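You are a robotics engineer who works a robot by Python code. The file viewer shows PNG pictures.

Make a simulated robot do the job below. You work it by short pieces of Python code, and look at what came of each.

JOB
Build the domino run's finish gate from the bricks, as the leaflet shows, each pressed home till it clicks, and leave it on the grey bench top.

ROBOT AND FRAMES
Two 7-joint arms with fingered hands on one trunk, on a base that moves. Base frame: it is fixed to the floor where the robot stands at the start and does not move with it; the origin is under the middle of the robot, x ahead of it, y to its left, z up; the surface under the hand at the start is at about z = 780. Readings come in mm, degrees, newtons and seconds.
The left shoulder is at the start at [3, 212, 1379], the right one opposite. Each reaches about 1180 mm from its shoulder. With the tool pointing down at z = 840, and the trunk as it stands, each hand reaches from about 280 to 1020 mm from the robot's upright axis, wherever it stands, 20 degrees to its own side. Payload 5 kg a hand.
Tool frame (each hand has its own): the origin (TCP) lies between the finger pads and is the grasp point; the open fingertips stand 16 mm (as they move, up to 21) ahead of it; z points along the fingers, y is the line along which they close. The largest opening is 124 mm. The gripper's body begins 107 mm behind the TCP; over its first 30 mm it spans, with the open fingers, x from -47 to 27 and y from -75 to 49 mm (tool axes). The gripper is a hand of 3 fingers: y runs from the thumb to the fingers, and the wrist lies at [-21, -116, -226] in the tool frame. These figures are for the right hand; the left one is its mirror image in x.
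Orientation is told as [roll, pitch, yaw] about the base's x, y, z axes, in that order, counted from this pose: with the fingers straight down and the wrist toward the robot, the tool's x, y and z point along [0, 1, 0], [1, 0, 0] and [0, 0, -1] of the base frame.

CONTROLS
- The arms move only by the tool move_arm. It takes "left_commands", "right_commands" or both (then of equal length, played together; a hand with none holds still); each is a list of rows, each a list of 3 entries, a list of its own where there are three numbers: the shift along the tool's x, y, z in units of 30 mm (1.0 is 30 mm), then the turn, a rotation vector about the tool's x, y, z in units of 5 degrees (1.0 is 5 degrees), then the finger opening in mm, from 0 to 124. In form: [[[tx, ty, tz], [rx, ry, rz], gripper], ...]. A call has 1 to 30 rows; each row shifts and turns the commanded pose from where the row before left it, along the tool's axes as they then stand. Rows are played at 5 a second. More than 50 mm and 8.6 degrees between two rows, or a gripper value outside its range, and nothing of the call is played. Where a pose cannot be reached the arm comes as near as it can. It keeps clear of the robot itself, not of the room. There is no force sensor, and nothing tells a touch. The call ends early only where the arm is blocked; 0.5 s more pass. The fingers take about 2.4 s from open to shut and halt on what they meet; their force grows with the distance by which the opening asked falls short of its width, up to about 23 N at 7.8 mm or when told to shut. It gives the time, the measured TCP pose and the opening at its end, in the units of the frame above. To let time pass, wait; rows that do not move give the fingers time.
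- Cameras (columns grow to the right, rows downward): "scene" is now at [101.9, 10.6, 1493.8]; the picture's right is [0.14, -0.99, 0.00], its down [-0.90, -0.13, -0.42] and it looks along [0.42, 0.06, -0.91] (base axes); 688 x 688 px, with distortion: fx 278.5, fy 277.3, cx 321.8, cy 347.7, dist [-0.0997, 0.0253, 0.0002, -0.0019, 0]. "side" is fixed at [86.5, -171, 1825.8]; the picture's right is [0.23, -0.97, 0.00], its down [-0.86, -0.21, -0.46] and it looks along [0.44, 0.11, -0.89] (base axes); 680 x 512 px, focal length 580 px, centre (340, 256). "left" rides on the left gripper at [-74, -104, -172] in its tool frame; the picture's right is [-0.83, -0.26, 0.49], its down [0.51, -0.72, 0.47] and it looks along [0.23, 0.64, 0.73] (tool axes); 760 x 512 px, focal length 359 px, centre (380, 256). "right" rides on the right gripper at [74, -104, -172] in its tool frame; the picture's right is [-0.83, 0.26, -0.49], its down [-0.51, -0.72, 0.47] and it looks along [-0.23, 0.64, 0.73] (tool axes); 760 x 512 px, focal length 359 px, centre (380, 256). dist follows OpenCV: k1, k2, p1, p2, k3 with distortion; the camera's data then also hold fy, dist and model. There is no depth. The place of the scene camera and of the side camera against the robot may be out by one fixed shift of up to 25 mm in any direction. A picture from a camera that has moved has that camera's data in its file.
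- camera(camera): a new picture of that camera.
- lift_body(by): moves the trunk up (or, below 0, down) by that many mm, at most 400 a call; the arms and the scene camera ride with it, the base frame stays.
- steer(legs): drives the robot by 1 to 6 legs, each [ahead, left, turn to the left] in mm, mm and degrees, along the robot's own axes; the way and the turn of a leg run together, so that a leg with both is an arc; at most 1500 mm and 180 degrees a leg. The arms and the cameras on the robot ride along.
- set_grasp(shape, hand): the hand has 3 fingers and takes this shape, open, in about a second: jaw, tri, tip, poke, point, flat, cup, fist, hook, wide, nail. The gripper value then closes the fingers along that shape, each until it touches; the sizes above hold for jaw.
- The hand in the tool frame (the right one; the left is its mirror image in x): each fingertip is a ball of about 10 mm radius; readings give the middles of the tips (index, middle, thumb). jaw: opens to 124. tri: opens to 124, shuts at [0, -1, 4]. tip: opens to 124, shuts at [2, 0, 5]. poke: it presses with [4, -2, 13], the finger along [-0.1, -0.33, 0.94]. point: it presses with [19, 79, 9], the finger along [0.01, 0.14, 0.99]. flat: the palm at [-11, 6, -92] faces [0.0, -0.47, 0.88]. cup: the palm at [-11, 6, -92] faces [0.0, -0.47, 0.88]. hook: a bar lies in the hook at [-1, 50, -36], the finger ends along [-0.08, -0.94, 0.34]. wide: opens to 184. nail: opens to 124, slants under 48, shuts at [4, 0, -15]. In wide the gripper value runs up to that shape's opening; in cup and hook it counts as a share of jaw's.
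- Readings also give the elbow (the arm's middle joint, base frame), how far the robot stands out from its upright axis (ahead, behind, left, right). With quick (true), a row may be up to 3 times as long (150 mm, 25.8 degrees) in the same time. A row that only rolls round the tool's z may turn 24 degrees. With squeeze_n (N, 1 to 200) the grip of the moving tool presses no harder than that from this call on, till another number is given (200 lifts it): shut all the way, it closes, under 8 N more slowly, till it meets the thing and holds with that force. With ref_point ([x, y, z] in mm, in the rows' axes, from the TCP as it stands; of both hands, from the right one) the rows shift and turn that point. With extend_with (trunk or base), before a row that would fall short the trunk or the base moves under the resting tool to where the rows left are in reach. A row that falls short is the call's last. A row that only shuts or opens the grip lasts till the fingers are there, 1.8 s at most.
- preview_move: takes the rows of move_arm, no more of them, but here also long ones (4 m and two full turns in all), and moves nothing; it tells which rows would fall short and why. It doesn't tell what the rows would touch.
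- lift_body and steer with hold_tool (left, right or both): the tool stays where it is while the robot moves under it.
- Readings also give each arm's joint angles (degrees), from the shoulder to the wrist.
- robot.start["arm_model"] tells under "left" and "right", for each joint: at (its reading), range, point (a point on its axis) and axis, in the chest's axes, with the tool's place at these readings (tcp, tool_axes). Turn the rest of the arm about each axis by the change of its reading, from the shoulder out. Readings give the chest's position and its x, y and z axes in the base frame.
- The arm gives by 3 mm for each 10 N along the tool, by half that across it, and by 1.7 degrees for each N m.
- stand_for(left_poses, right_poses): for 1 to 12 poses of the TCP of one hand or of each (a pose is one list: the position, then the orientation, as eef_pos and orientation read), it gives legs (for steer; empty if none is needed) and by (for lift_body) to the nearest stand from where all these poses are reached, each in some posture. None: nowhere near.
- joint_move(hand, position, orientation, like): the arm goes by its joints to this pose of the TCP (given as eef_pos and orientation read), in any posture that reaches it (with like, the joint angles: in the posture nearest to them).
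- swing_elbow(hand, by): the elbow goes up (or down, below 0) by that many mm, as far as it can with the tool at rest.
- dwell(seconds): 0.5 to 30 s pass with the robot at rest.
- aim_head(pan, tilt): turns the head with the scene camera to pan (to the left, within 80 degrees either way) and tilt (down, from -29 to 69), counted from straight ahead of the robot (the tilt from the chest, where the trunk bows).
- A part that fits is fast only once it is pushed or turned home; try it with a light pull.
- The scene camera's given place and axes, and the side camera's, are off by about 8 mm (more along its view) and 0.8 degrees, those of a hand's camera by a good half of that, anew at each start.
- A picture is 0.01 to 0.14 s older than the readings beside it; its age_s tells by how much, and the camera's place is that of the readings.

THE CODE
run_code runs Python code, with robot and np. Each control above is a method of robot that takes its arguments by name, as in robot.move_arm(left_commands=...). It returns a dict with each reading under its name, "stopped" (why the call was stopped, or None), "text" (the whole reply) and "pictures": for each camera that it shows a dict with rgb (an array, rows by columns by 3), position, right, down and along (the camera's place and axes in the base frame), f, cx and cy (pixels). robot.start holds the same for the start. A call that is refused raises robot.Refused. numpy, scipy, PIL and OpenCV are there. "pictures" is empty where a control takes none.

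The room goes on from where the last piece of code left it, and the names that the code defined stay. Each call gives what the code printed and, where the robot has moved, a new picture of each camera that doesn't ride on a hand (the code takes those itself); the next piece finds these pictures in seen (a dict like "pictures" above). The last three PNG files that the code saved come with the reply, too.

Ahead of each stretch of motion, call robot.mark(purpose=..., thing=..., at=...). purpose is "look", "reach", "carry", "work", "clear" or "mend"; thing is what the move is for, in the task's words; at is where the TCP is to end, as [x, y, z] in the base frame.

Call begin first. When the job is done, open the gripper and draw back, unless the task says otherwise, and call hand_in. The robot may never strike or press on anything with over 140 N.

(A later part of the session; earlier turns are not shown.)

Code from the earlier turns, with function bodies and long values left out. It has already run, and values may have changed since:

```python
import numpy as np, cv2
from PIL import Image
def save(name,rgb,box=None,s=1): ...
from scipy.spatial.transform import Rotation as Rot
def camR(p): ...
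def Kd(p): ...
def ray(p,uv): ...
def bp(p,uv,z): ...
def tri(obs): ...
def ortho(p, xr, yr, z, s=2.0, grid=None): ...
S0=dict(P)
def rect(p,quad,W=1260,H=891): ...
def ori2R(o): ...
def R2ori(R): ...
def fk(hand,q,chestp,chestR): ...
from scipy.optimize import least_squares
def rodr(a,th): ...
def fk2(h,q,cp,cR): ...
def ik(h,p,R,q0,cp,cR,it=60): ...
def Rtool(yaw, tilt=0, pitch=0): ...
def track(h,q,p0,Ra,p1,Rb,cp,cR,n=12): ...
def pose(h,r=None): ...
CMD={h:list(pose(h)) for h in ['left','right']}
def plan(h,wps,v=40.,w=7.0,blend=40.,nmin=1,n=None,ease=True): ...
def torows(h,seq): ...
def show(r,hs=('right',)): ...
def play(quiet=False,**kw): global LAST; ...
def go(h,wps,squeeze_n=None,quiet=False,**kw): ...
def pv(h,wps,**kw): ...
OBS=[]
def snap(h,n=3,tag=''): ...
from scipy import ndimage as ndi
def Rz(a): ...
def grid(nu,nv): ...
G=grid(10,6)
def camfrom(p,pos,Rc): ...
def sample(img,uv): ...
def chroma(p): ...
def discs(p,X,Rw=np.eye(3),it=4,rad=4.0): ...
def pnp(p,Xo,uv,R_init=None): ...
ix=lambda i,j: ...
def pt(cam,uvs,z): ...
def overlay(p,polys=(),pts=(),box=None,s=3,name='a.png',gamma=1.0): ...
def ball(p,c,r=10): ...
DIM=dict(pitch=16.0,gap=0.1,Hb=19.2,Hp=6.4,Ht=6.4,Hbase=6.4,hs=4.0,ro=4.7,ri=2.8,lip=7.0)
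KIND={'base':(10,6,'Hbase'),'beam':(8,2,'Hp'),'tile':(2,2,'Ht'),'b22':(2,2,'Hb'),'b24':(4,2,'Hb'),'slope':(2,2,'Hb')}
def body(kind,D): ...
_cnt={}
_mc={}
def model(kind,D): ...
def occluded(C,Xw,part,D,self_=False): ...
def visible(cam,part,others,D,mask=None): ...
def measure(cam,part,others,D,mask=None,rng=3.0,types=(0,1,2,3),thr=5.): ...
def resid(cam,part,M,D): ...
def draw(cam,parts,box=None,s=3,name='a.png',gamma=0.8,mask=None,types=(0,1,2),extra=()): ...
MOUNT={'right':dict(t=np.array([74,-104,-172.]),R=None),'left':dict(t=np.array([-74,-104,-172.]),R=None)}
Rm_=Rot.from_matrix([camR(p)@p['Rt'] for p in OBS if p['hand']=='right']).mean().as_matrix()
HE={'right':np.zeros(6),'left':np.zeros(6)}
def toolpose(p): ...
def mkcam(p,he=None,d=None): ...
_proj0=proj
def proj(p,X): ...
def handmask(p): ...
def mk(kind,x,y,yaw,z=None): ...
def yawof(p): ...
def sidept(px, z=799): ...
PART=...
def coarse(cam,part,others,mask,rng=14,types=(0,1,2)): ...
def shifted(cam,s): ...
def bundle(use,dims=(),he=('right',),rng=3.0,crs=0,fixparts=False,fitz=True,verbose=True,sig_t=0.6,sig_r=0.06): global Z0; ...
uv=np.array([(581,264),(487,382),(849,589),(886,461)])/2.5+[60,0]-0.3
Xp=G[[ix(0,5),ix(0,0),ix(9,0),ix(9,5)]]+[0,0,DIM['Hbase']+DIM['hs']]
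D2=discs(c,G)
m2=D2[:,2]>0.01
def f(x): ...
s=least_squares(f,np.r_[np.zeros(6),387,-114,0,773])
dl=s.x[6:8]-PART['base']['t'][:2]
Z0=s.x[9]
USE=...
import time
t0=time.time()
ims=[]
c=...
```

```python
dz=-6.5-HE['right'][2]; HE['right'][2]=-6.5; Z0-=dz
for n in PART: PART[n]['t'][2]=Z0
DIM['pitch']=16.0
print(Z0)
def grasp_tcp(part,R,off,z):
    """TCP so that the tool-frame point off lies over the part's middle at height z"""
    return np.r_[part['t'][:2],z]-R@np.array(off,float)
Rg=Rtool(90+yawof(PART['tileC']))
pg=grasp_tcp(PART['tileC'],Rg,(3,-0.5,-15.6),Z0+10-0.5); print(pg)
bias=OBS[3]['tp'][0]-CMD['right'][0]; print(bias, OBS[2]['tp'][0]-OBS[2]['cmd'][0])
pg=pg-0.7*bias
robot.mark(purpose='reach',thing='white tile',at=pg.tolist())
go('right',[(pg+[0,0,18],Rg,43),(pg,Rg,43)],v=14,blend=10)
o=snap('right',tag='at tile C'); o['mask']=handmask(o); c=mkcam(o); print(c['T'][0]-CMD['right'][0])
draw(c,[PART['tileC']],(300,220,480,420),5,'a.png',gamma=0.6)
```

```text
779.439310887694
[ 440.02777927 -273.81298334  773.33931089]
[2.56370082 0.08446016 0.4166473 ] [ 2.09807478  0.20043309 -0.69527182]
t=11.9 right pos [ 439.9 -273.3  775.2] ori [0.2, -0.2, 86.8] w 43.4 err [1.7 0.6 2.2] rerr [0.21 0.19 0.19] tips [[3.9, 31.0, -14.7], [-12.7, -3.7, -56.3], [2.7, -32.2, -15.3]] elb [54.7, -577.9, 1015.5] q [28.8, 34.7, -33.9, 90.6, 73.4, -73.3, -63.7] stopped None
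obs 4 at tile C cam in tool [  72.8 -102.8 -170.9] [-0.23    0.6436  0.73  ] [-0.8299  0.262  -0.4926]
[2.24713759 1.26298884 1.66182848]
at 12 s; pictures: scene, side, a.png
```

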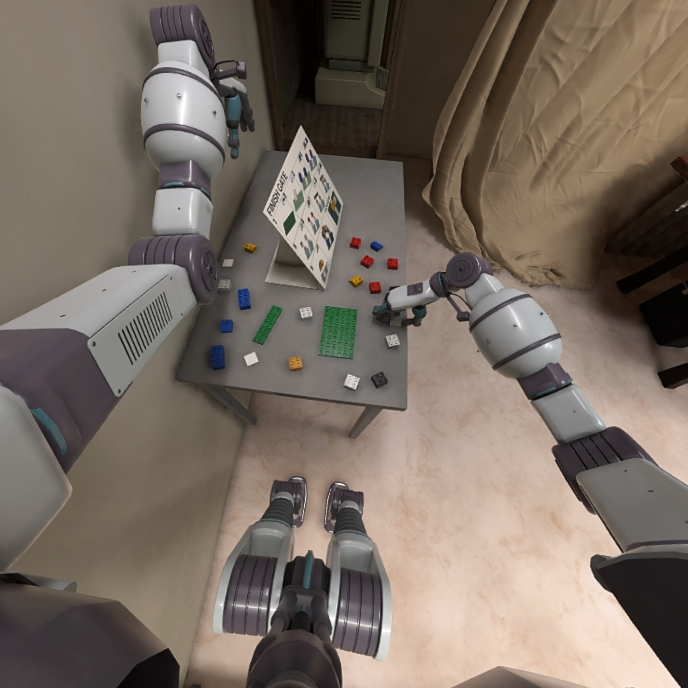

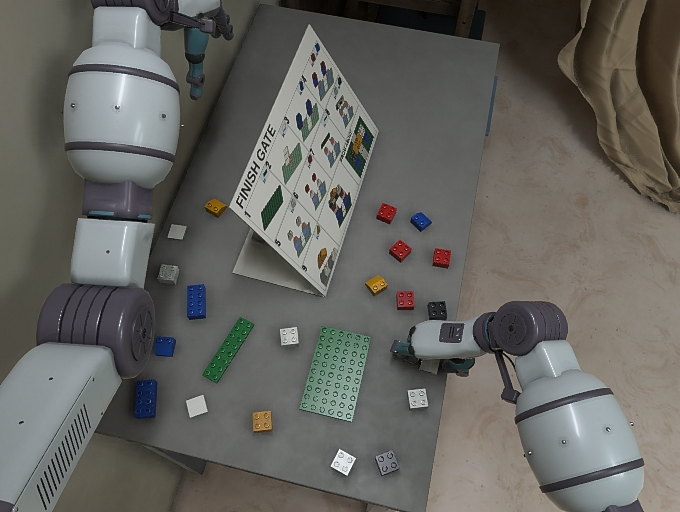

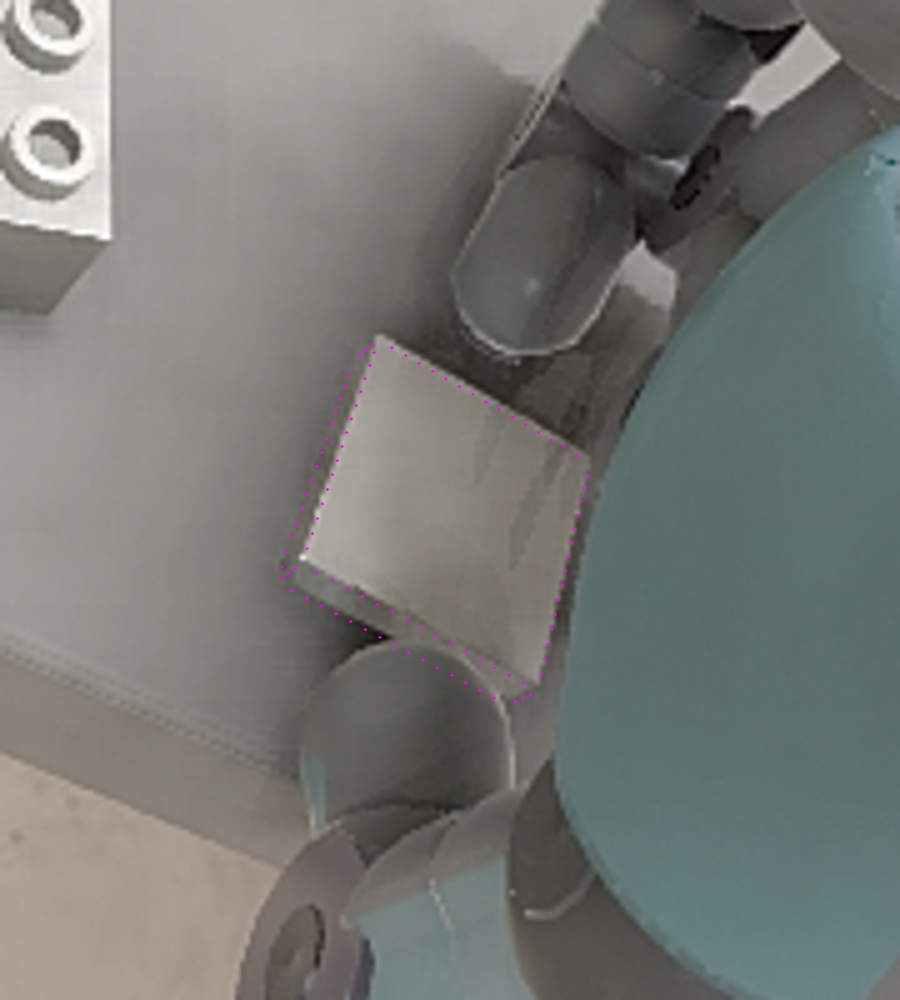

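```python
def grip(h,g,squeeze_n=None,n=1,quiet=False):
    a={h:[(CMD[h][0].copy(),CMD[h][1].copy(),g)]*n}
    if squeeze_n: a['squeeze_n']=squeeze_n
    return play(quiet=quiet,**a)
def look(h,tag='',n=3):
    o=snap(h,n,tag); o['mask']=handmask(o); return o
grip('right',0,squeeze_n=5)
o1=look('right','tile C gripped')
robot.mark(purpose='carry',thing='white tile',at=(CMD['right'][0]+[0,0,32]).tolist())
go('right',[(CMD['right'][0]+[0,0,32],None,0)],v=8,ease=False)
o=look('right','tile C lifted')
Image.fromarray(np.hstack([draw(mkcam(x),[],(320,220,460,400),5,None,gamma=0.6) for x in (o1,o)])).save('a.png')
```

```text
t=12.7 right pos [ 439.4 -272.8  775.1] ori [0.0, -0.3, 86.8] w 33.1 err [1.2 1.1 2.1] rerr [ 0.3  -0.02  0.19] tips [[4.8, 23.8, -15.0], [-12.7, -3.7, -56.3], [3.1, -27.2, -16.1]] elb [55.1, -576.1, 1014.9] q [28.7, 34.7, -33.9, 90.7, 73.4, -73.2, -63.6] stopped None
obs 5 tile C gripped cam in tool [  71.7 -104.5 -172. ] [-0.2291  0.643   0.7308] [-0.831   0.2618 -0.4907]
t=14.1 right pos [ 439.6 -274.8  805.4] ori [0.0, -0.2, 86.9] w 24.4 err [ 1.4 -0.9  0.4] rerr [ 0.2  -0.01  0.29] tips [[5.3, 21.3, -15.1], [-13.0, -3.5, -67.8], [3.1, -24.2, -16.2]] elb [57.0, -587.7, 1025.7] q [29.5, 36.0, -33.3, 94.0, 73.9, -75.1, -60.8] stopped None
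obs 6 tile C lifted cam in tool [  72.7 -102.9 -171.2] [-0.2308  0.6392  0.7335] [-0.8311  0.2625 -0.4902]
at 14 s; pictures: scene, side, a.png
```

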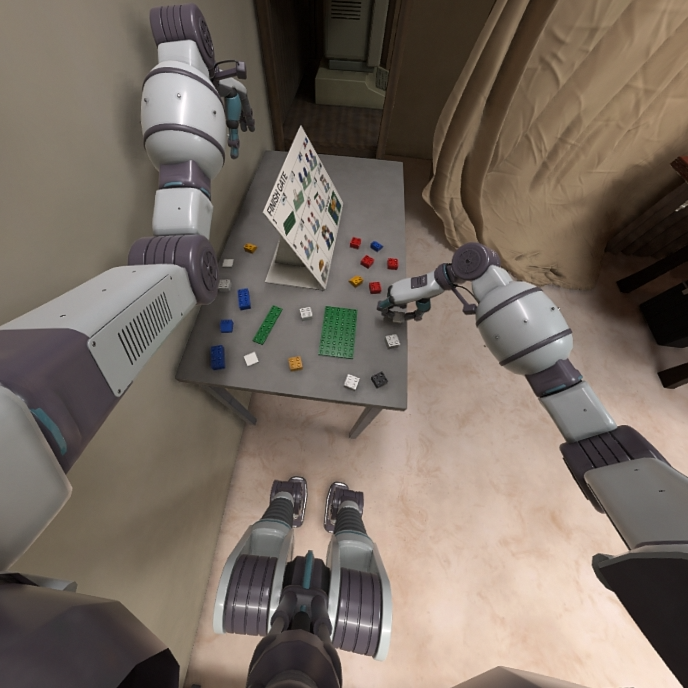

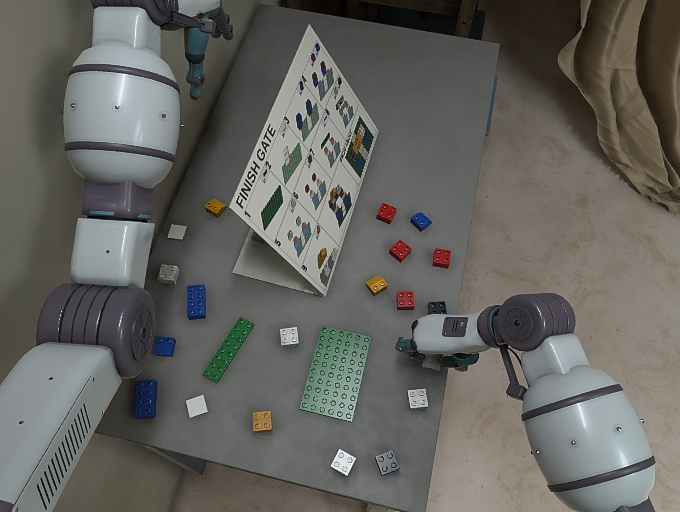

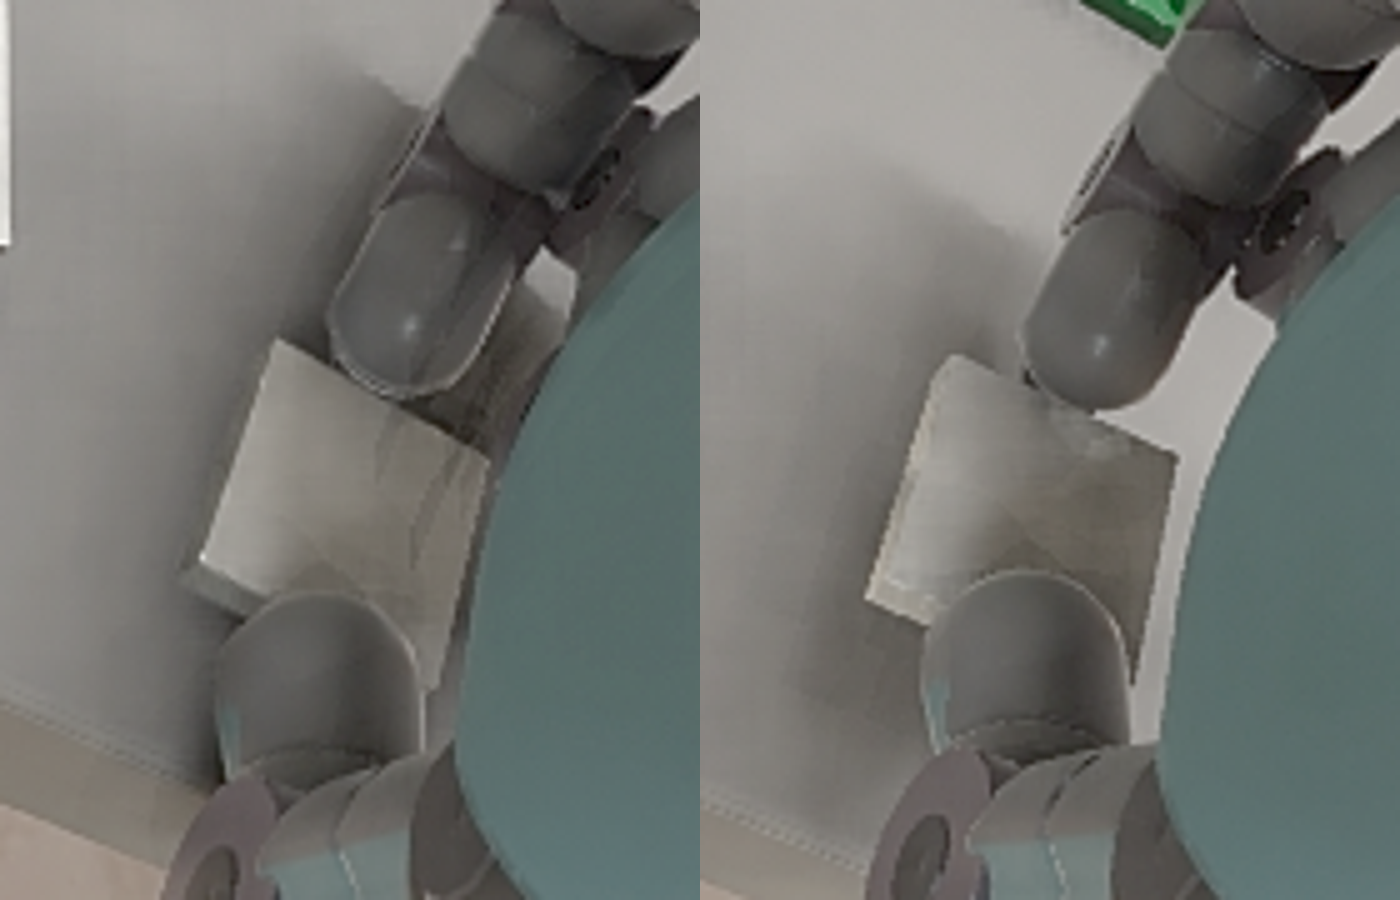

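```python
def handmask(p):
    m=np.zeros((512,760),np.uint8)
    poly=np.array([(760,225),(690,195),(585,176),(510,146),(475,150),(452,172),(428,190),(405,235),(412,262),(432,262),(421,290),(415,320),(411,368),(352,385),(342,420),(352,445),(400,462),(470,452),(540,365),(590,425),(690,480),(725,512),(760,512)],float)
    if p['hand']=='left': poly[:,0]=759-poly[:,0]
    cv2.fillPoly(m,[poly.astype(np.int32)],1)
    c=mkcam(p); t,R=c['T']
    for tip,r_,back in [(p['tips'][0],10.8,(0,10,-8)),(p['tips'][2],11.8,(0,-14,-6))]:
        pts=np.vstack([ball(c,t+R@tip,r_),ball(c,t+R@(tip+back),r_)]); cv2.fillPoly(m,[cv2.convexHull(pts.round().astype(np.int32))],1)
    return m>0
def fitpart(cam,part,others,mask,free='all',rngs=(4,3,2,1.5),prior=(3,3,3,8,8,8),types=(0,1,2,3),thr=4.,verbose=True):
    """refine a part's pose in one picture; prior: sd of shift (world axes) and turn about its middle"""
    t0,Ra=part['t'].copy(),part['R'].copy(); mid=np.array([0,0,DIM[KIND[part['kind']][2]]/2]); x=np.zeros(6); prior=np.array(prior,float)
    def at(x):
        R=Rot.from_rotvec(np.radians(x[3:])).as_matrix()@Ra; return dict(kind=part['kind'],R=R,t=t0+Ra@mid+x[:3]-R@mid)
    others=[q for q in others if q is not part]
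    for rg in rngs:
        M=measure(cam,at(x),others,DIM,mask,rg,types,thr)
        if M is None: print('nothing seen'); return at(x)
        def f(x):
            e=resid(cam,at(x),M,DIM); sc=max(0.4,rg/4); return np.r_[np.sign(e)*np.sqrt(np.log1p((e/sc)**2))*M['w'],x/prior]
        s=least_squares(f,x); x=s.x
    q=at(x); e=resid(cam,q,M,DIM)
    if verbose: print('fit',part['kind'],'n',len(e),'med',np.median(np.abs(e)).round(2),'dx',x.round(2),'sd',np.sqrt(np.diag(np.linalg.inv(s.jac.T@s.jac))).round(2))
    return q
def intool(part,T): return dict(kind=part['kind'],t=T[1].T@(part['t']-T[0]),R=T[1].T@part['R'])
def inworld(part,T): return dict(kind=part['kind'],t=T[1]@part['t']+T[0],R=T[1]@part['R'])
def rpy(R): return Rot.from_matrix(R).as_euler('xyz',degrees=True).round(2)
for k in (4,5,6): OBS[k]['mask']=handmask(OBS[k])
c5=mkcam(OBS[5]); q5=fitpart(c5,PART['tileC'],[],OBS[5]['mask'],prior=(3,3,0.7,1,1,8)); H=intool(q5,c5['T']); print(H['t'].round(1),rpy(q5['R']))
c6=mkcam(OBS[6]); q=inworld(H,c6['T'])
# corners picked in the picture
uv=np.array([(953,353),(1178,457),(865,598),(933,380)],float); uv=(uv-[700,0])/5+[320,220]-0.4
save('b.png',(255*(OBS[6]['rgb']/255.)**0.8),(340,275,430,375),11)
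q=fitpart(c6,q,[],OBS[6]['mask'],rngs=(6,5,4,3,2,1.5),prior=(3,3,3,10,25,8),thr=2.5)
print(intool(q,c6['T'])['t'].round(1),rpy(q['R']))
draw(c6,[q],(340,275,430,375),10,'a.png',mask=OBS[6]['mask'])
```

```text
fit tile n 57 med 0.08 dx [-0.29 -0.25  0.52  0.2  -1.04 -0.11] sd [0.26 0.35 0.51 0.4  0.5  0.3 ]
[ 3.6 -1.5 -4.8] [ 0.26 -1.03 -3.5 ]
fit tile n 46 med 0.1 dx [ -1.24  -0.12  -1.    -1.15 -13.38   2.19] sd [0.51 0.84 0.99 0.95 2.16 0.37]
[ 4.1 -1.7 -3.9] [ -0.59 -14.47  -1.16]
at 14 s; pictures: b.png, a.png
```

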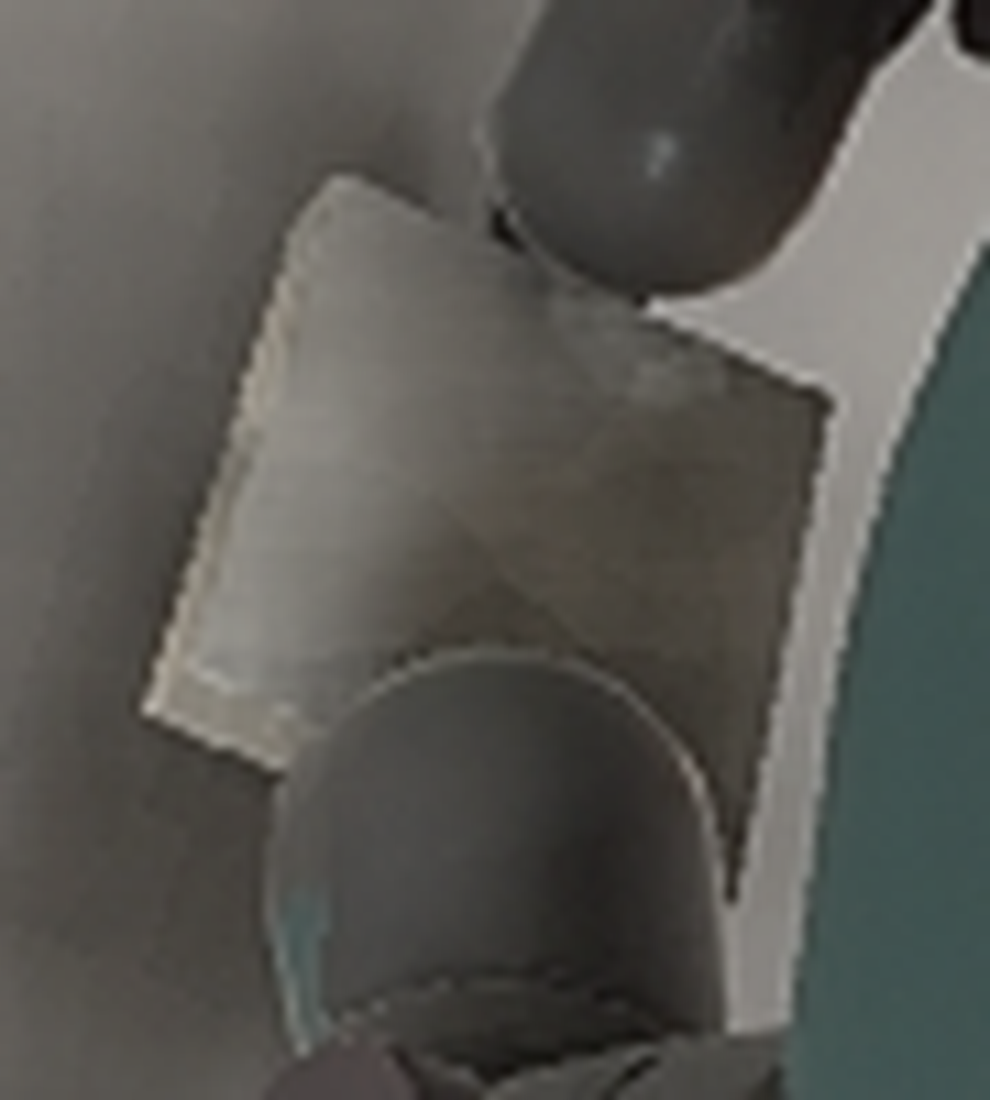

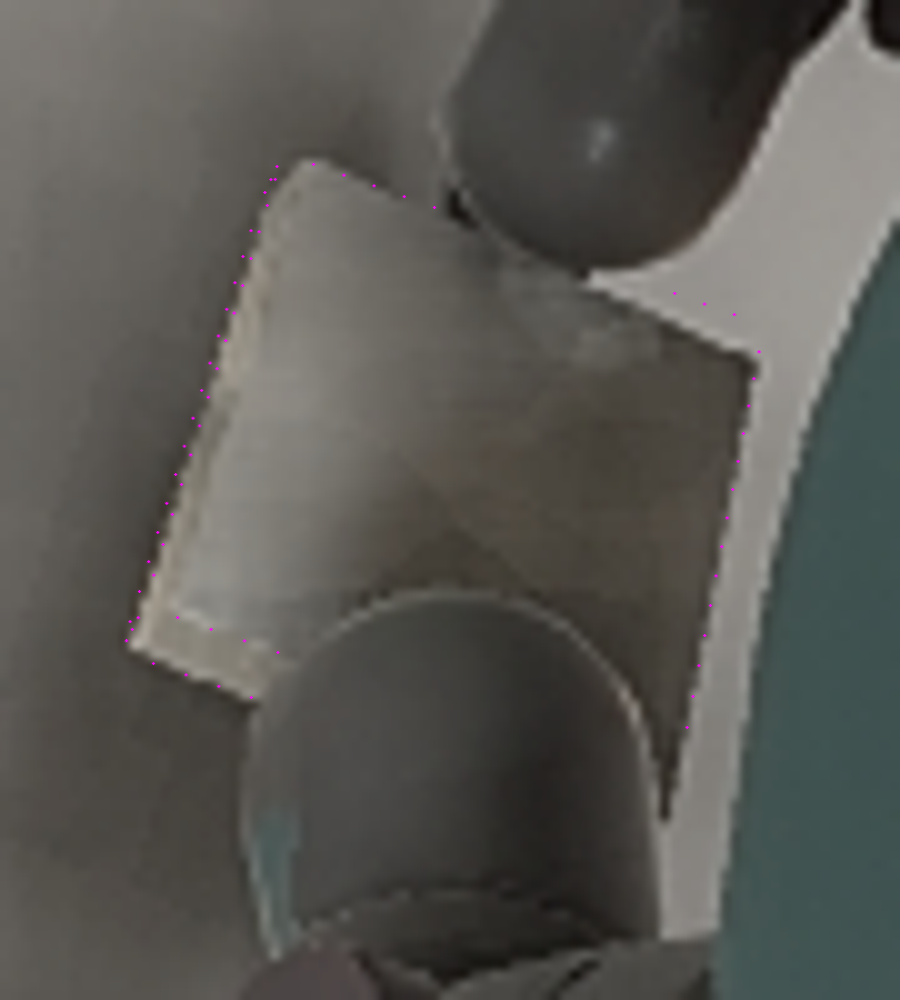

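```python
def score(cam,part,others,mask,types=(0,1,2)):
    vis,_,_=visible(cam,part,others,DIM,mask); ty=model(part['kind'],DIM)[3]; nv=(vis&np.isin(ty,types)).sum()
    M=measure(cam,part,others,DIM,mask,1.5,types,2.0)
    if M is None: return 0
    e=resid(cam,part,M,DIM); return float((np.exp(-0.5*(e/0.5)**2)*np.sqrt(M['w'])).sum()/(0.5*nv+25))
def turned(part,rv,dt=(0,0,0)):
    mid=np.array([0,0,DIM[KIND[part['kind']][2]]/2]); R=Rot.from_rotvec(np.radians(rv)).as_matrix()@part['R']
    return dict(kind=part['kind'],R=R,t=part['t']+part['R']@mid+np.array(dt)-R@mid)
def fitheld(o,H,tilts=(-20,-10,0,10,20),prior=(2,2,2,6,6,5),others=(),thr=2.5,rngs=(4,3,2,1.5),crs=7):
    c=mkcam(o); T=c['T']; q0=inworld(H,T); out=[]
    for a in tilts:
        q=turned(q0,T[1][:,1]*a)
        s=coarse(c,q,others,o['mask'],crs) if crs else None
        if s is not None:
            d=(q['t']-c['position'])@c['along']/c['f']; q['t']=q['t']+d*(s[0]*c['right']+s[1]*c['down'])
        q=fitpart(c,q,others,o['mask'],rngs=rngs,prior=prior,thr=thr,verbose=False); out.append((score(c,q,others,o['mask']),a,q))
    out.sort(key=lambda x:-x[0])
    for sc,a,q in out[:3]: print(' start',a,'score',round(sc,3),'in tool',intool(q,T)['t'].round(1),'rpy',rpy(q['R']))
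    q=fitpart(c,out[0][2],others,o['mask'],rngs=(1.5,),prior=prior,thr=thr)
    return intool(q,T),q,c
H6,q,c6=fitheld(OBS[6],H)
draw(c6,[q],(340,275,430,375),10,'a.png',mask=OBS[6]['mask'])
```

```text
start -20 score 0.776 in tool [ 3.2 -0.4 -2.7] rpy [  0.1  -18.61  -1.39]
 start 0 score 0.77 in tool [ 3.3 -0.8 -2.8] rpy [ -0.78 -17.55  -1.5 ]
 start -10 score 0.715 in tool [ 4.3 -2.1 -4.3] rpy [ -0.97 -13.66  -1.18]
fit tile n 44 med 0.1 dx [-0.27 -0.33  0.45  0.4   1.7   0.33] sd [0.37 0.62 0.69 0.94 1.98 0.44]
at 14 s; pictures: a.png
```

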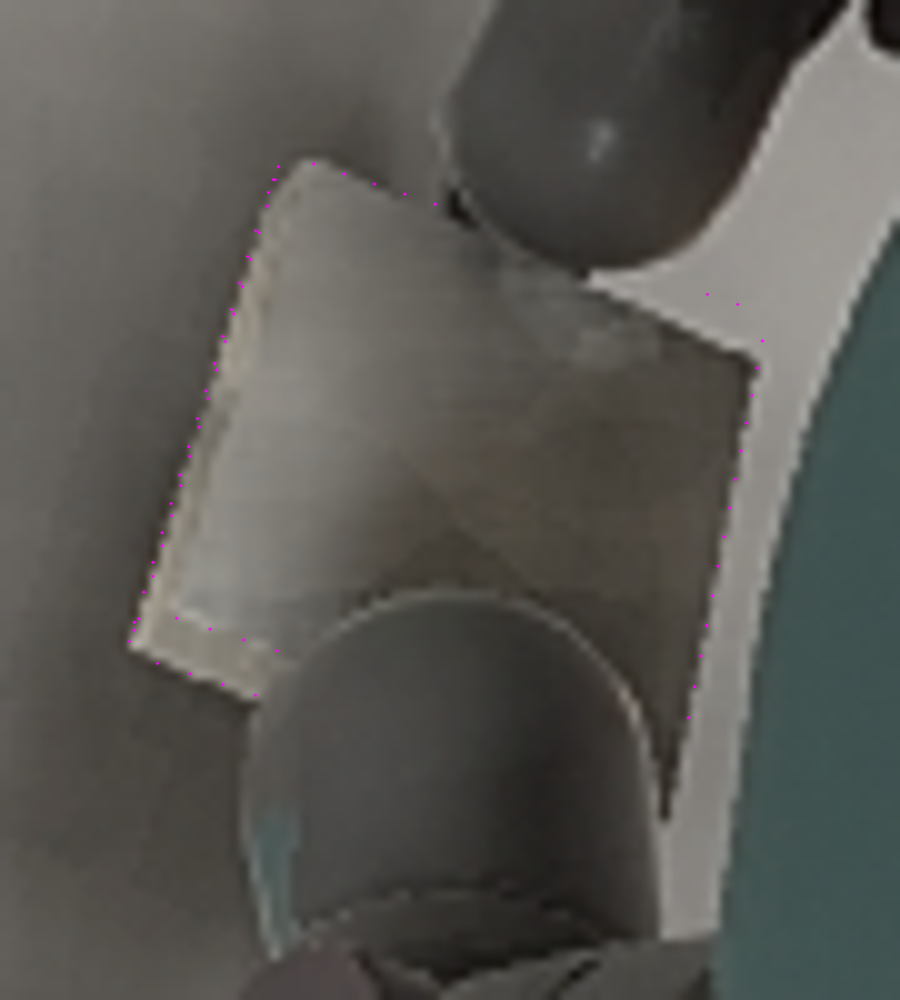

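```python
def fitcorners(cam,part,X,uv,prior=(5,5,5,30,30,30)):
    def f(x):
        q=turned(part,x[3:],x[:3]); return np.r_[(proj(cam,np.array(X)@q['R'].T+q['t'])-uv).ravel()/0.4,x/np.array(prior)]
    s=least_squares(f,np.zeros(6)); print('corner res',(s.fun[:-6]*0.4).round(2)); return turned(part,s.x[3:],s.x[:3])
a=15.75;h_=6.3
uv=(np.array([(345,175),(834,403),(192,670),(143,712),(293,222)])+0.5)/11-0.5+[340,275]
q=fitcorners(c6,inworld(H,c6['T']),[(-a,a,h_),(a,a,h_),(-a,-a,h_),(-a,-a,0),(-a,a,0)],uv); print(intool(q,c6['T'])['t'].round(1),rpy(q['R']),score(c6,q,[],OBS[6]['mask']))
i1=draw(c6,[q],(340,275,430,375),8,None)
q=fitpart(c6,q,[],OBS[6]['mask'],rngs=(1.5,1.2),thr=2.5); print(intool(q,c6['T'])['t'].round(1),rpy(q['R']),score(c6,q,[],OBS[6]['mask']))
Image.fromarray(np.hstack([i1,draw(c6,[q],(340,275,430,375),8,None)])).save('a.png')
```

```text
corner res [-0.31 -0.33 -0.09  0.15 -0.08 -0.07  0.17  0.2   0.32  0.05]
[ 3.2 -1.7 -2.1] [-1.11 -4.87 -1.47] 0.7574069906526716
fit tile n 64 med 0.12 dx [-0.32 -0.14  0.46  0.97 -0.63  0.6 ] sd [0.29 0.43 0.63 0.72 0.7  0.31]
[ 3.5 -1.8 -2.6] [-0.12 -5.48 -0.96] 0.8528709846674705
at 14 s; pictures: a.png
```

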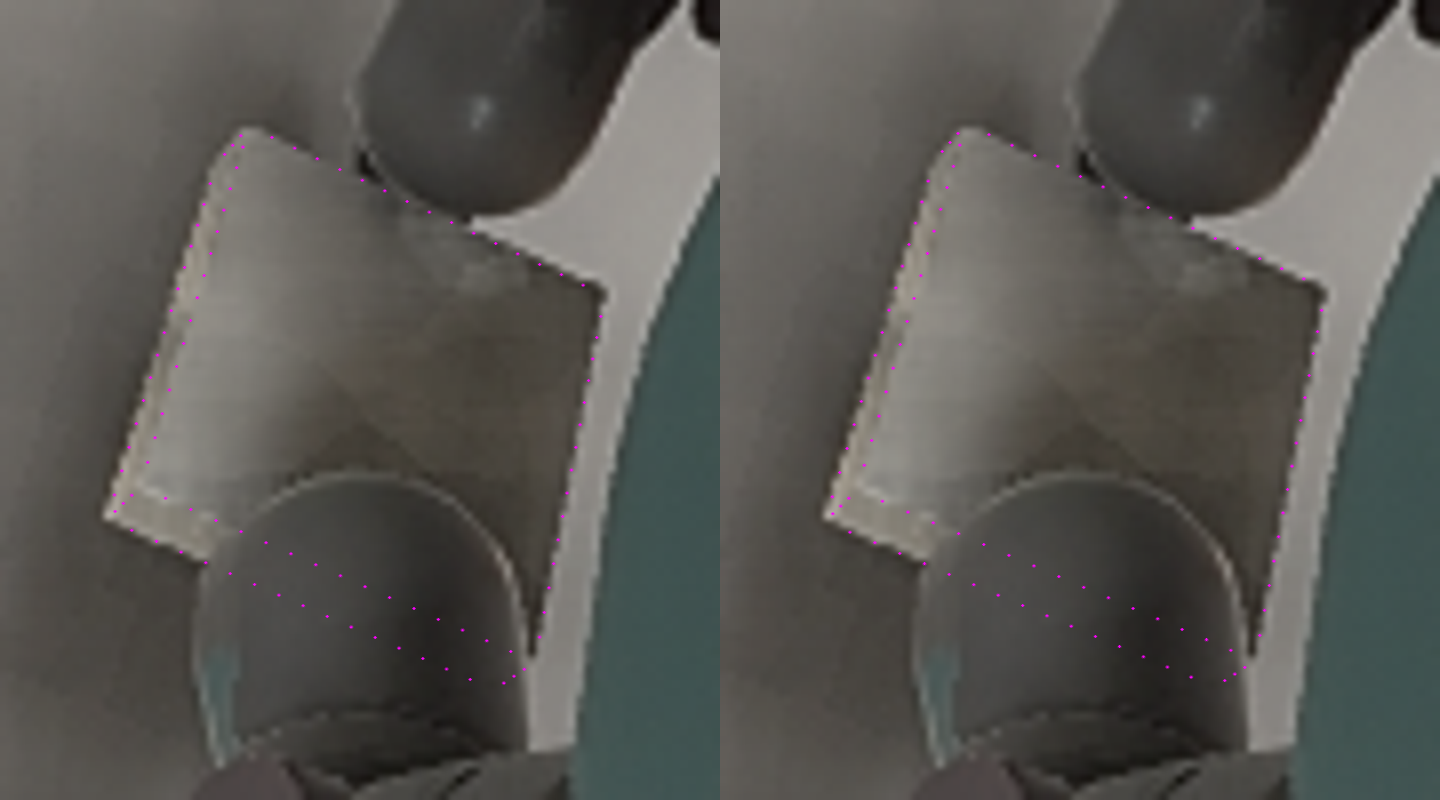

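```python
HELD={'right':intool(q,c6['T'])}
def onbase(kind,u,v,z,yaw,base=None):
    b=base or PART['base']; return dict(kind=kind,t=b['t']+b['R']@np.array([u,v,DIM['Hbase']+z]),R=b['R']@Rz(yaw))
def toolfor(target,H,up=0.,d=(0,0,0)):
    R=target['R']@H['R'].T; return target['t']+np.array([0,0,up])+np.array(d)-R@H['t'],R
def cmdfor(h,T,Tnow):
    """command that brings the hand from its actual pose Tnow to T"""
    return CMD[h][0]+(T[0]-Tnow[0]),T[1]@Tnow[1].T@CMD[h][1]
tg=onbase('tile',0,-32,0,-90)
pc,Rc=cmdfor('right',toolfor(tg,HELD['right'],up=12),c6['T']); print(pc,R2ori(Rc))
robot.mark(purpose='carry',thing='white tile',at=pc.tolist())
p0=CMD['right'][0]
go('right',[(p0+[-8,20,35],Rtool(75),0),(pc+[6,-12,35],Rc,0),(pc,Rc,0)],v=25,blend=25)
o=look('right','tile C over plate'); c=mkcam(o)
b=fitpart(c,PART['base'],[inworld(HELD['right'],c['T'])],o['mask'],prior=(2,2,1,0.2,0.2,0.5),rngs=(3,2,1.5))
Hn,q,c=fitheld(o,HELD['right'],tilts=(0,),crs=0,rngs=(2,1.5))
print(Hn['t'].round(2),rpy(q['R']),'rel to base',(b['R'].T@(q['t']-b['t'])).round(2),rpy(b['R'].T@q['R']))
draw(c,[b,q],(200,170,480,500),4,'a.png',mask=o['mask'])
```

```text
[ 382.07275658 -145.45557356  794.06862763] [ 5.48329695  0.11402499 -2.59958195]
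t=17.8 right pos [ 382.2 -146.7  795.4] ori [5.3, 0.0, -2.7] w 24.4 err [ 0.1 -1.2  1.3] rerr [-0.19 -0.11 -0.1 ] tips [[5.3, 21.3, -15.1], [-13.0, -3.5, -67.8], [3.1, -24.2, -16.2]] elb [-99.1, -409.5, 905.0] q [6.2, 12.7, -28.3, 116.1, -5.9, -75.7, 36.6] stopped None
obs 7 tile C over plate cam in tool [  75.9 -103.1 -170.9] [-0.2304  0.6406  0.7324] [-0.8301  0.2634 -0.4916]
fit base n 1354 med 0.25 dx [-0.3   0.3   0.53 -0.09 -0.05  0.06] sd [0.03 0.02 0.07 0.09 0.05 0.02]
 start 0 score 0.91 in tool [ 3.6 -2.  -2.8] rpy [ -0.64  -2.08 -91.06]
fit tile n 61 med 0.08 dx [-0.02  0.01  0.04  0.    0.02 -0.01] sd [0.43 0.24 0.67 0.68 0.55 0.28]
[ 3.64 -2.   -2.83] [ -0.66  -2.08 -91.06] rel to base [ -1.33 -31.83  18.05] [ -0.71  -1.99 -90.94]
at 18 s; pictures: scene, side, a.png
```

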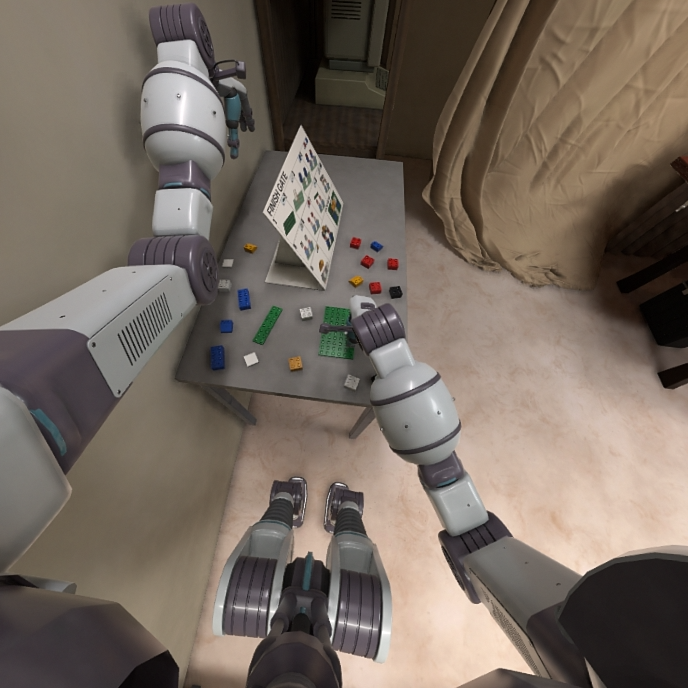

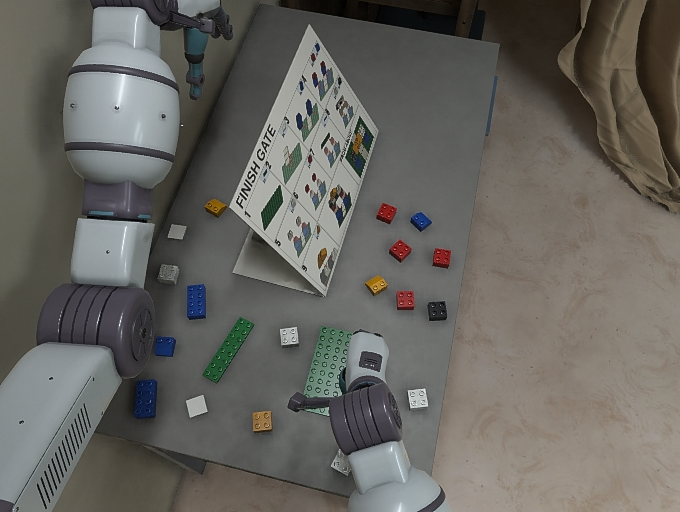

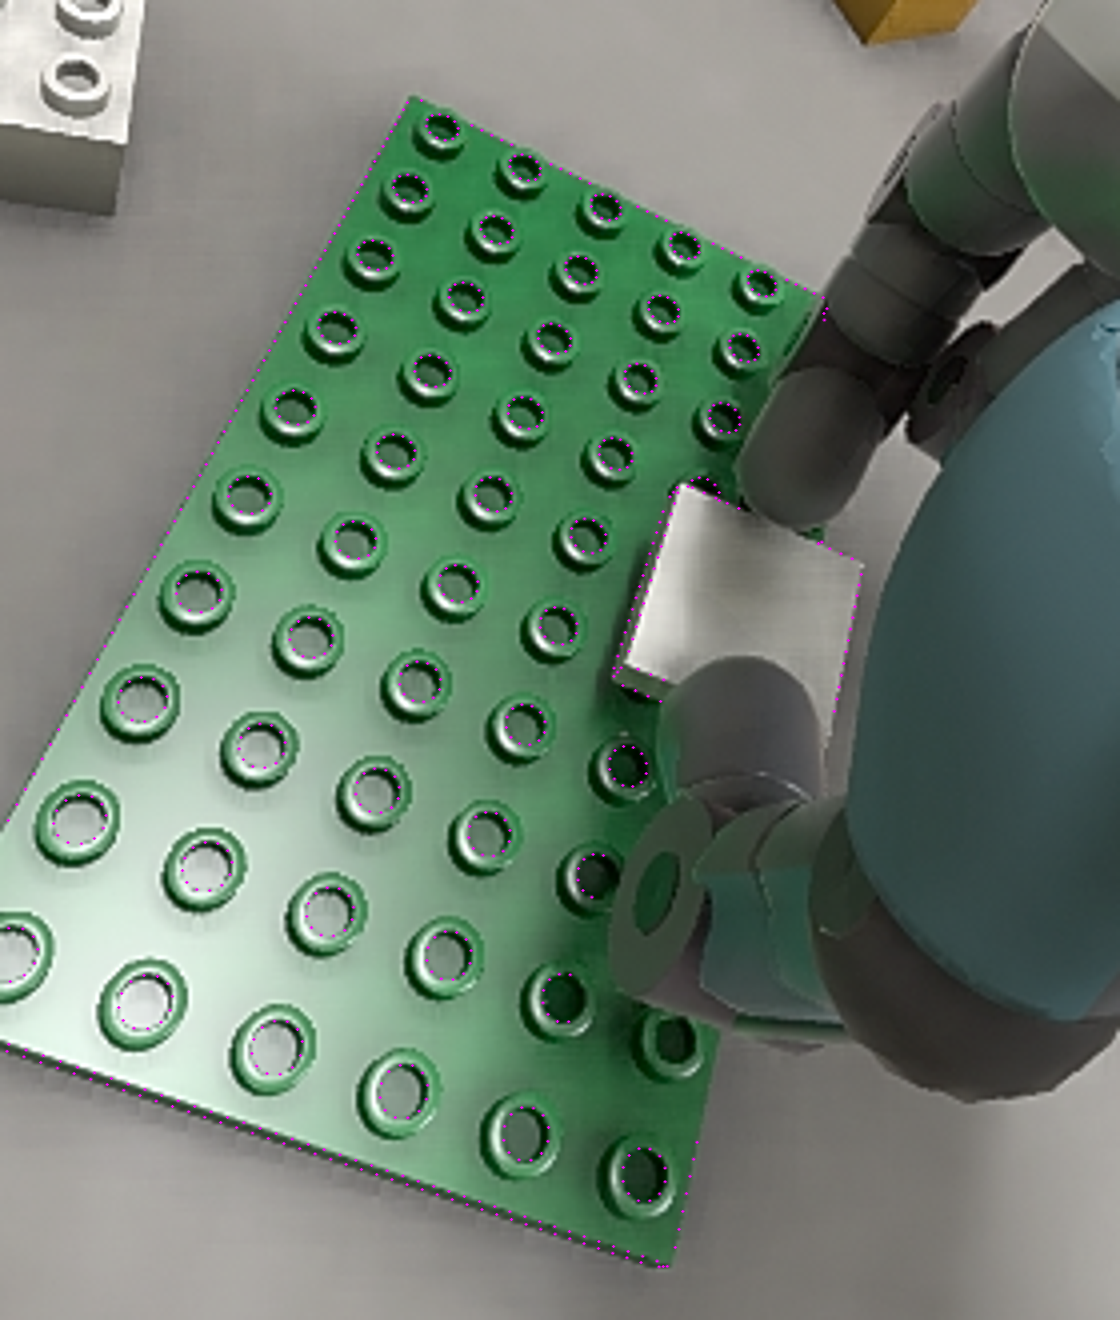

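```python
def correction(h,q,tg,c,dz,level=True,d=(0,0,0)):
    """command that takes held part q (world, as seen) to target tg raised by dz"""
    dR=tg['R']@q['R'].T
    if not level: dR=Rz(np.degrees(np.arctan2(dR[1,0]-dR[0,1],dR[0,0]+dR[1,1])))
    T=c['T']; Tn=(tg['t']+np.array([0,0,dz])+np.array(d)+dR@(T[0]-q['t']),dR@T[1])
    return cmdfor(h,Tn,T)
def rel(q,tg): return (tg['R'].T@(q['t']-tg['t'])), rpy(q['R']@tg['R'].T)
def report(q,tg):
    print('OFFSET (base axes)',(q['t']-tg['t']).round(2),'turn',rpy(q['R']@tg['R'].T))
HELD['right']=Hn
tg=onbase('tile',0,-32,0,-90,b); report(q,tg)
p1,R1=correction('right',q,tg,c,7,level=False,d=(-0.2,0,0)); p2=p1-[0,0,5.5]
robot.mark(purpose='carry',thing='white tile',at=p2.tolist())
go('right',[(p1,R1,0),(p2,R1,0)],v=3,blend=1)
o=look('right','tile C on studs'); c=mkcam(o)
b=fitpart(c,PART['base'],[inworld(HELD['right'],c['T'])],o['mask'],prior=(2,2,1,0.2,0.2,0.5),rngs=(3,2,1.5))
Hn,q,c=fitheld(o,HELD['right'],tilts=(0,),crs=0,rngs=(3,2,1.5))
tg=onbase('tile',0,-32,0,-90,b); report(q,tg)
draw(c,[b,q],(300,240,460,420),6,'a.png',mask=o['mask'])
```

```text
OFFSET (base axes) [-1.34  0.19 12.68] turn [-1.99  0.71 -0.97]
t=19.3 right pos [ 384.5 -145.9  787.1] ori [5.5, -0.1, -2.1] w 24.7 err [ 1.2 -0.3  4.2] rerr [ 0.01 -0.21 -0.46] tips [[5.3, 21.7, -14.4], [-13.0, -3.5, -67.8], [2.7, -23.9, -17.1]] elb [-96.9, -415.8, 910.5] q [6.3, 13.4, -28.9, 114.7, -5.2, -74.2, 36.8] stopped None
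obs 8 tile C on studs cam in tool [  74.3 -103.  -171.8] [-0.2309  0.6401  0.7329] [-0.8294  0.2644 -0.4922]
fit base n 1327 med 0.27 dx [ 0.2  -0.24  0.68  0.01 -0.01 -0.02] sd [0.03 0.02 0.07 0.09 0.05 0.02]
 start 0 score 0.918 in tool [ 3.7 -1.5 -3.5] rpy [ -0.84   0.14 -90.27]
fit tile n 62 med 0.07 dx [-0.06  0.03  0.09  0.07  0.02  0.01] sd [0.5  0.27 0.77 0.68 0.54 0.24]
OFFSET (base axes) [0.89 0.61 5.39] turn [ 0.2   0.88 -0.06]
at 19 s; pictures: scene, side, a.png
```

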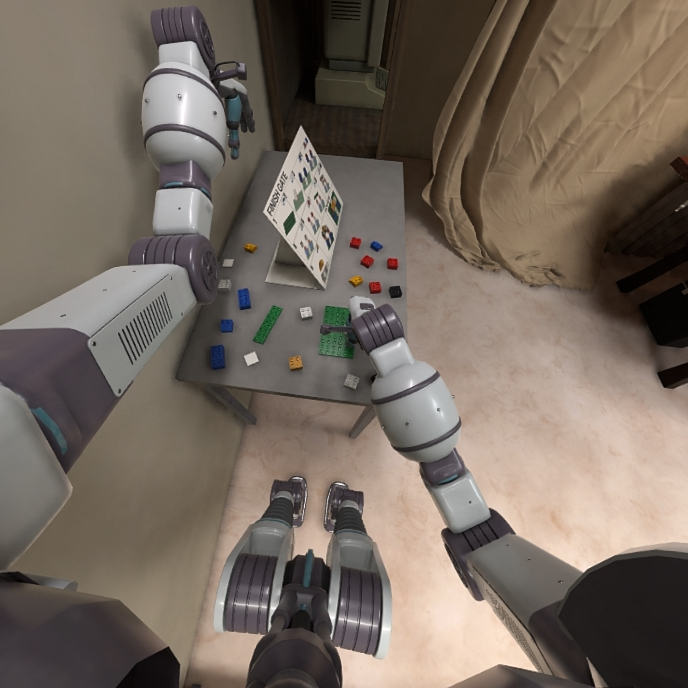

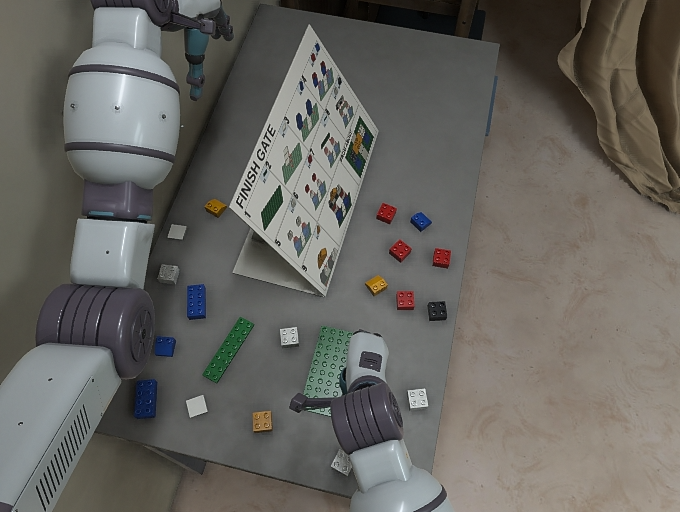

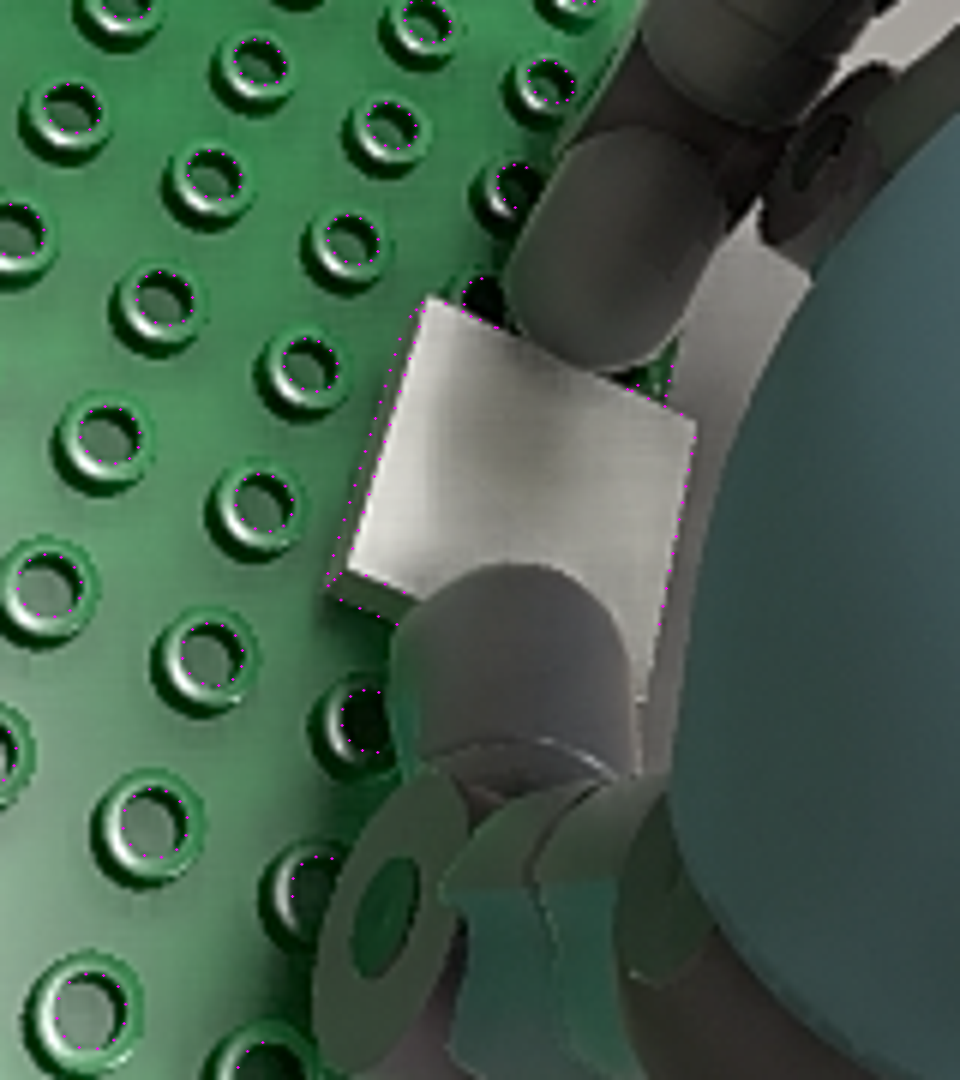

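```python
def seated(o,part,tg,z,others=(),thr=2.5):
    """refit with the height over the target known"""
    c=mkcam(o); q=dict(part); ray_=(q['t']-c['position']); q['t']=q['t']+ray_*((tg['t'][2]+z-q['t'][2])/ray_[2]); q['R']=Rz(yawof(q)-yawof(tg))@tg['R']
    return fitpart(c,q,others,o['mask'],rngs=(2,1.5),prior=(2,2,0.05,0.5,0.5,3),thr=thr)
q=seated(o,q,tg,4.4); report(q,tg); print(intool(q,c['T'])['t'])
d=tg['t']-q['t']; d[2]=0
p0,R1=CMD['right']
robot.mark(purpose='work',thing='white tile: seat it on its studs',at=(p0+d).tolist())
play(right=[(p0+[0,0,2.5]+0.5*d,R1,0),(p0+[0,0,2.5]+d,R1,0),(p0+[0,0,1]+d,R1,0),(p0+d,R1,0)])
def check(h,tgargs,others=(),tilts=(0,),name='a.png',tag='',box=None,crs=0):
    global b,q,c,o,tg
    o=look(h,tag); c=mkcam(o)
    b=fitpart(c,PART['base'],[inworld(HELD[h],c['T'])]+list(others),o['mask'],prior=(2,2,1,0.2,0.2,0.5),rngs=(3,2,1.5))
    Hn,q,c=fitheld(o,HELD[h],tilts=tilts,crs=crs,rngs=(3,2,1.5))
    tg=onbase(*tgargs,b); report(q,tg)
    draw(c,[b,q],box or ((300,240,460,420) if h=='right' else (300,240,460,420)),6,name,mask=o['mask'])
    return Hn
Hn=check('right',('tile',0,-32,0,-90))
```

```text
fit tile n 62 med 0.1 dx [ 0.09 -0.01  0.   -0.18  0.23 -0.03] sd [0.09 0.05 0.05 0.35 0.36 0.24]
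OFFSET (base axes) [1.55 0.26 4.4 ] turn [-0.18  0.23 -0.09]
[ 3.31494879 -0.91733648 -2.63733972]
t=20.3 right pos [ 382.8 -146.   786. ] ori [5.5, -0.1, -2.0] w 24.6 err [ 1.1 -0.1  3.1] rerr [ 0.01 -0.21 -0.36] tips [[5.3, 20.9, -14.7], [-13.0, -3.5, -67.8], [2.8, -25.1, -16.0]] elb [-102.6, -414.8, 911.8] q [6.1, 13.5, -28.9, 114.8, -5.1, -74.1, 36.8] stopped None
obs 9  cam in tool [  73.3 -103.6 -171.6] [-0.2292  0.6412  0.7323] [-0.8298  0.2645 -0.4913]
fit base n 1322 med 0.27 dx [-0.94 -0.66  0.55  0.06 -0.1  -0.11] sd [0.03 0.02 0.07 0.09 0.05 0.02]
 start 0 score 0.873 in tool [ 3.2 -2.  -3.3] rpy [  1.23  -0.14 -90.7 ]
fit tile n 61 med 0.07 dx [-0.11  0.07  0.17  0.17  0.01  0.04] sd [0.51 0.28 0.78 0.74 0.56 0.26]
OFFSET (base axes) [-0.43  0.16  4.16] turn [-0.04 -1.12 -0.38]
at 20 s; pictures: scene, side, a.png
```

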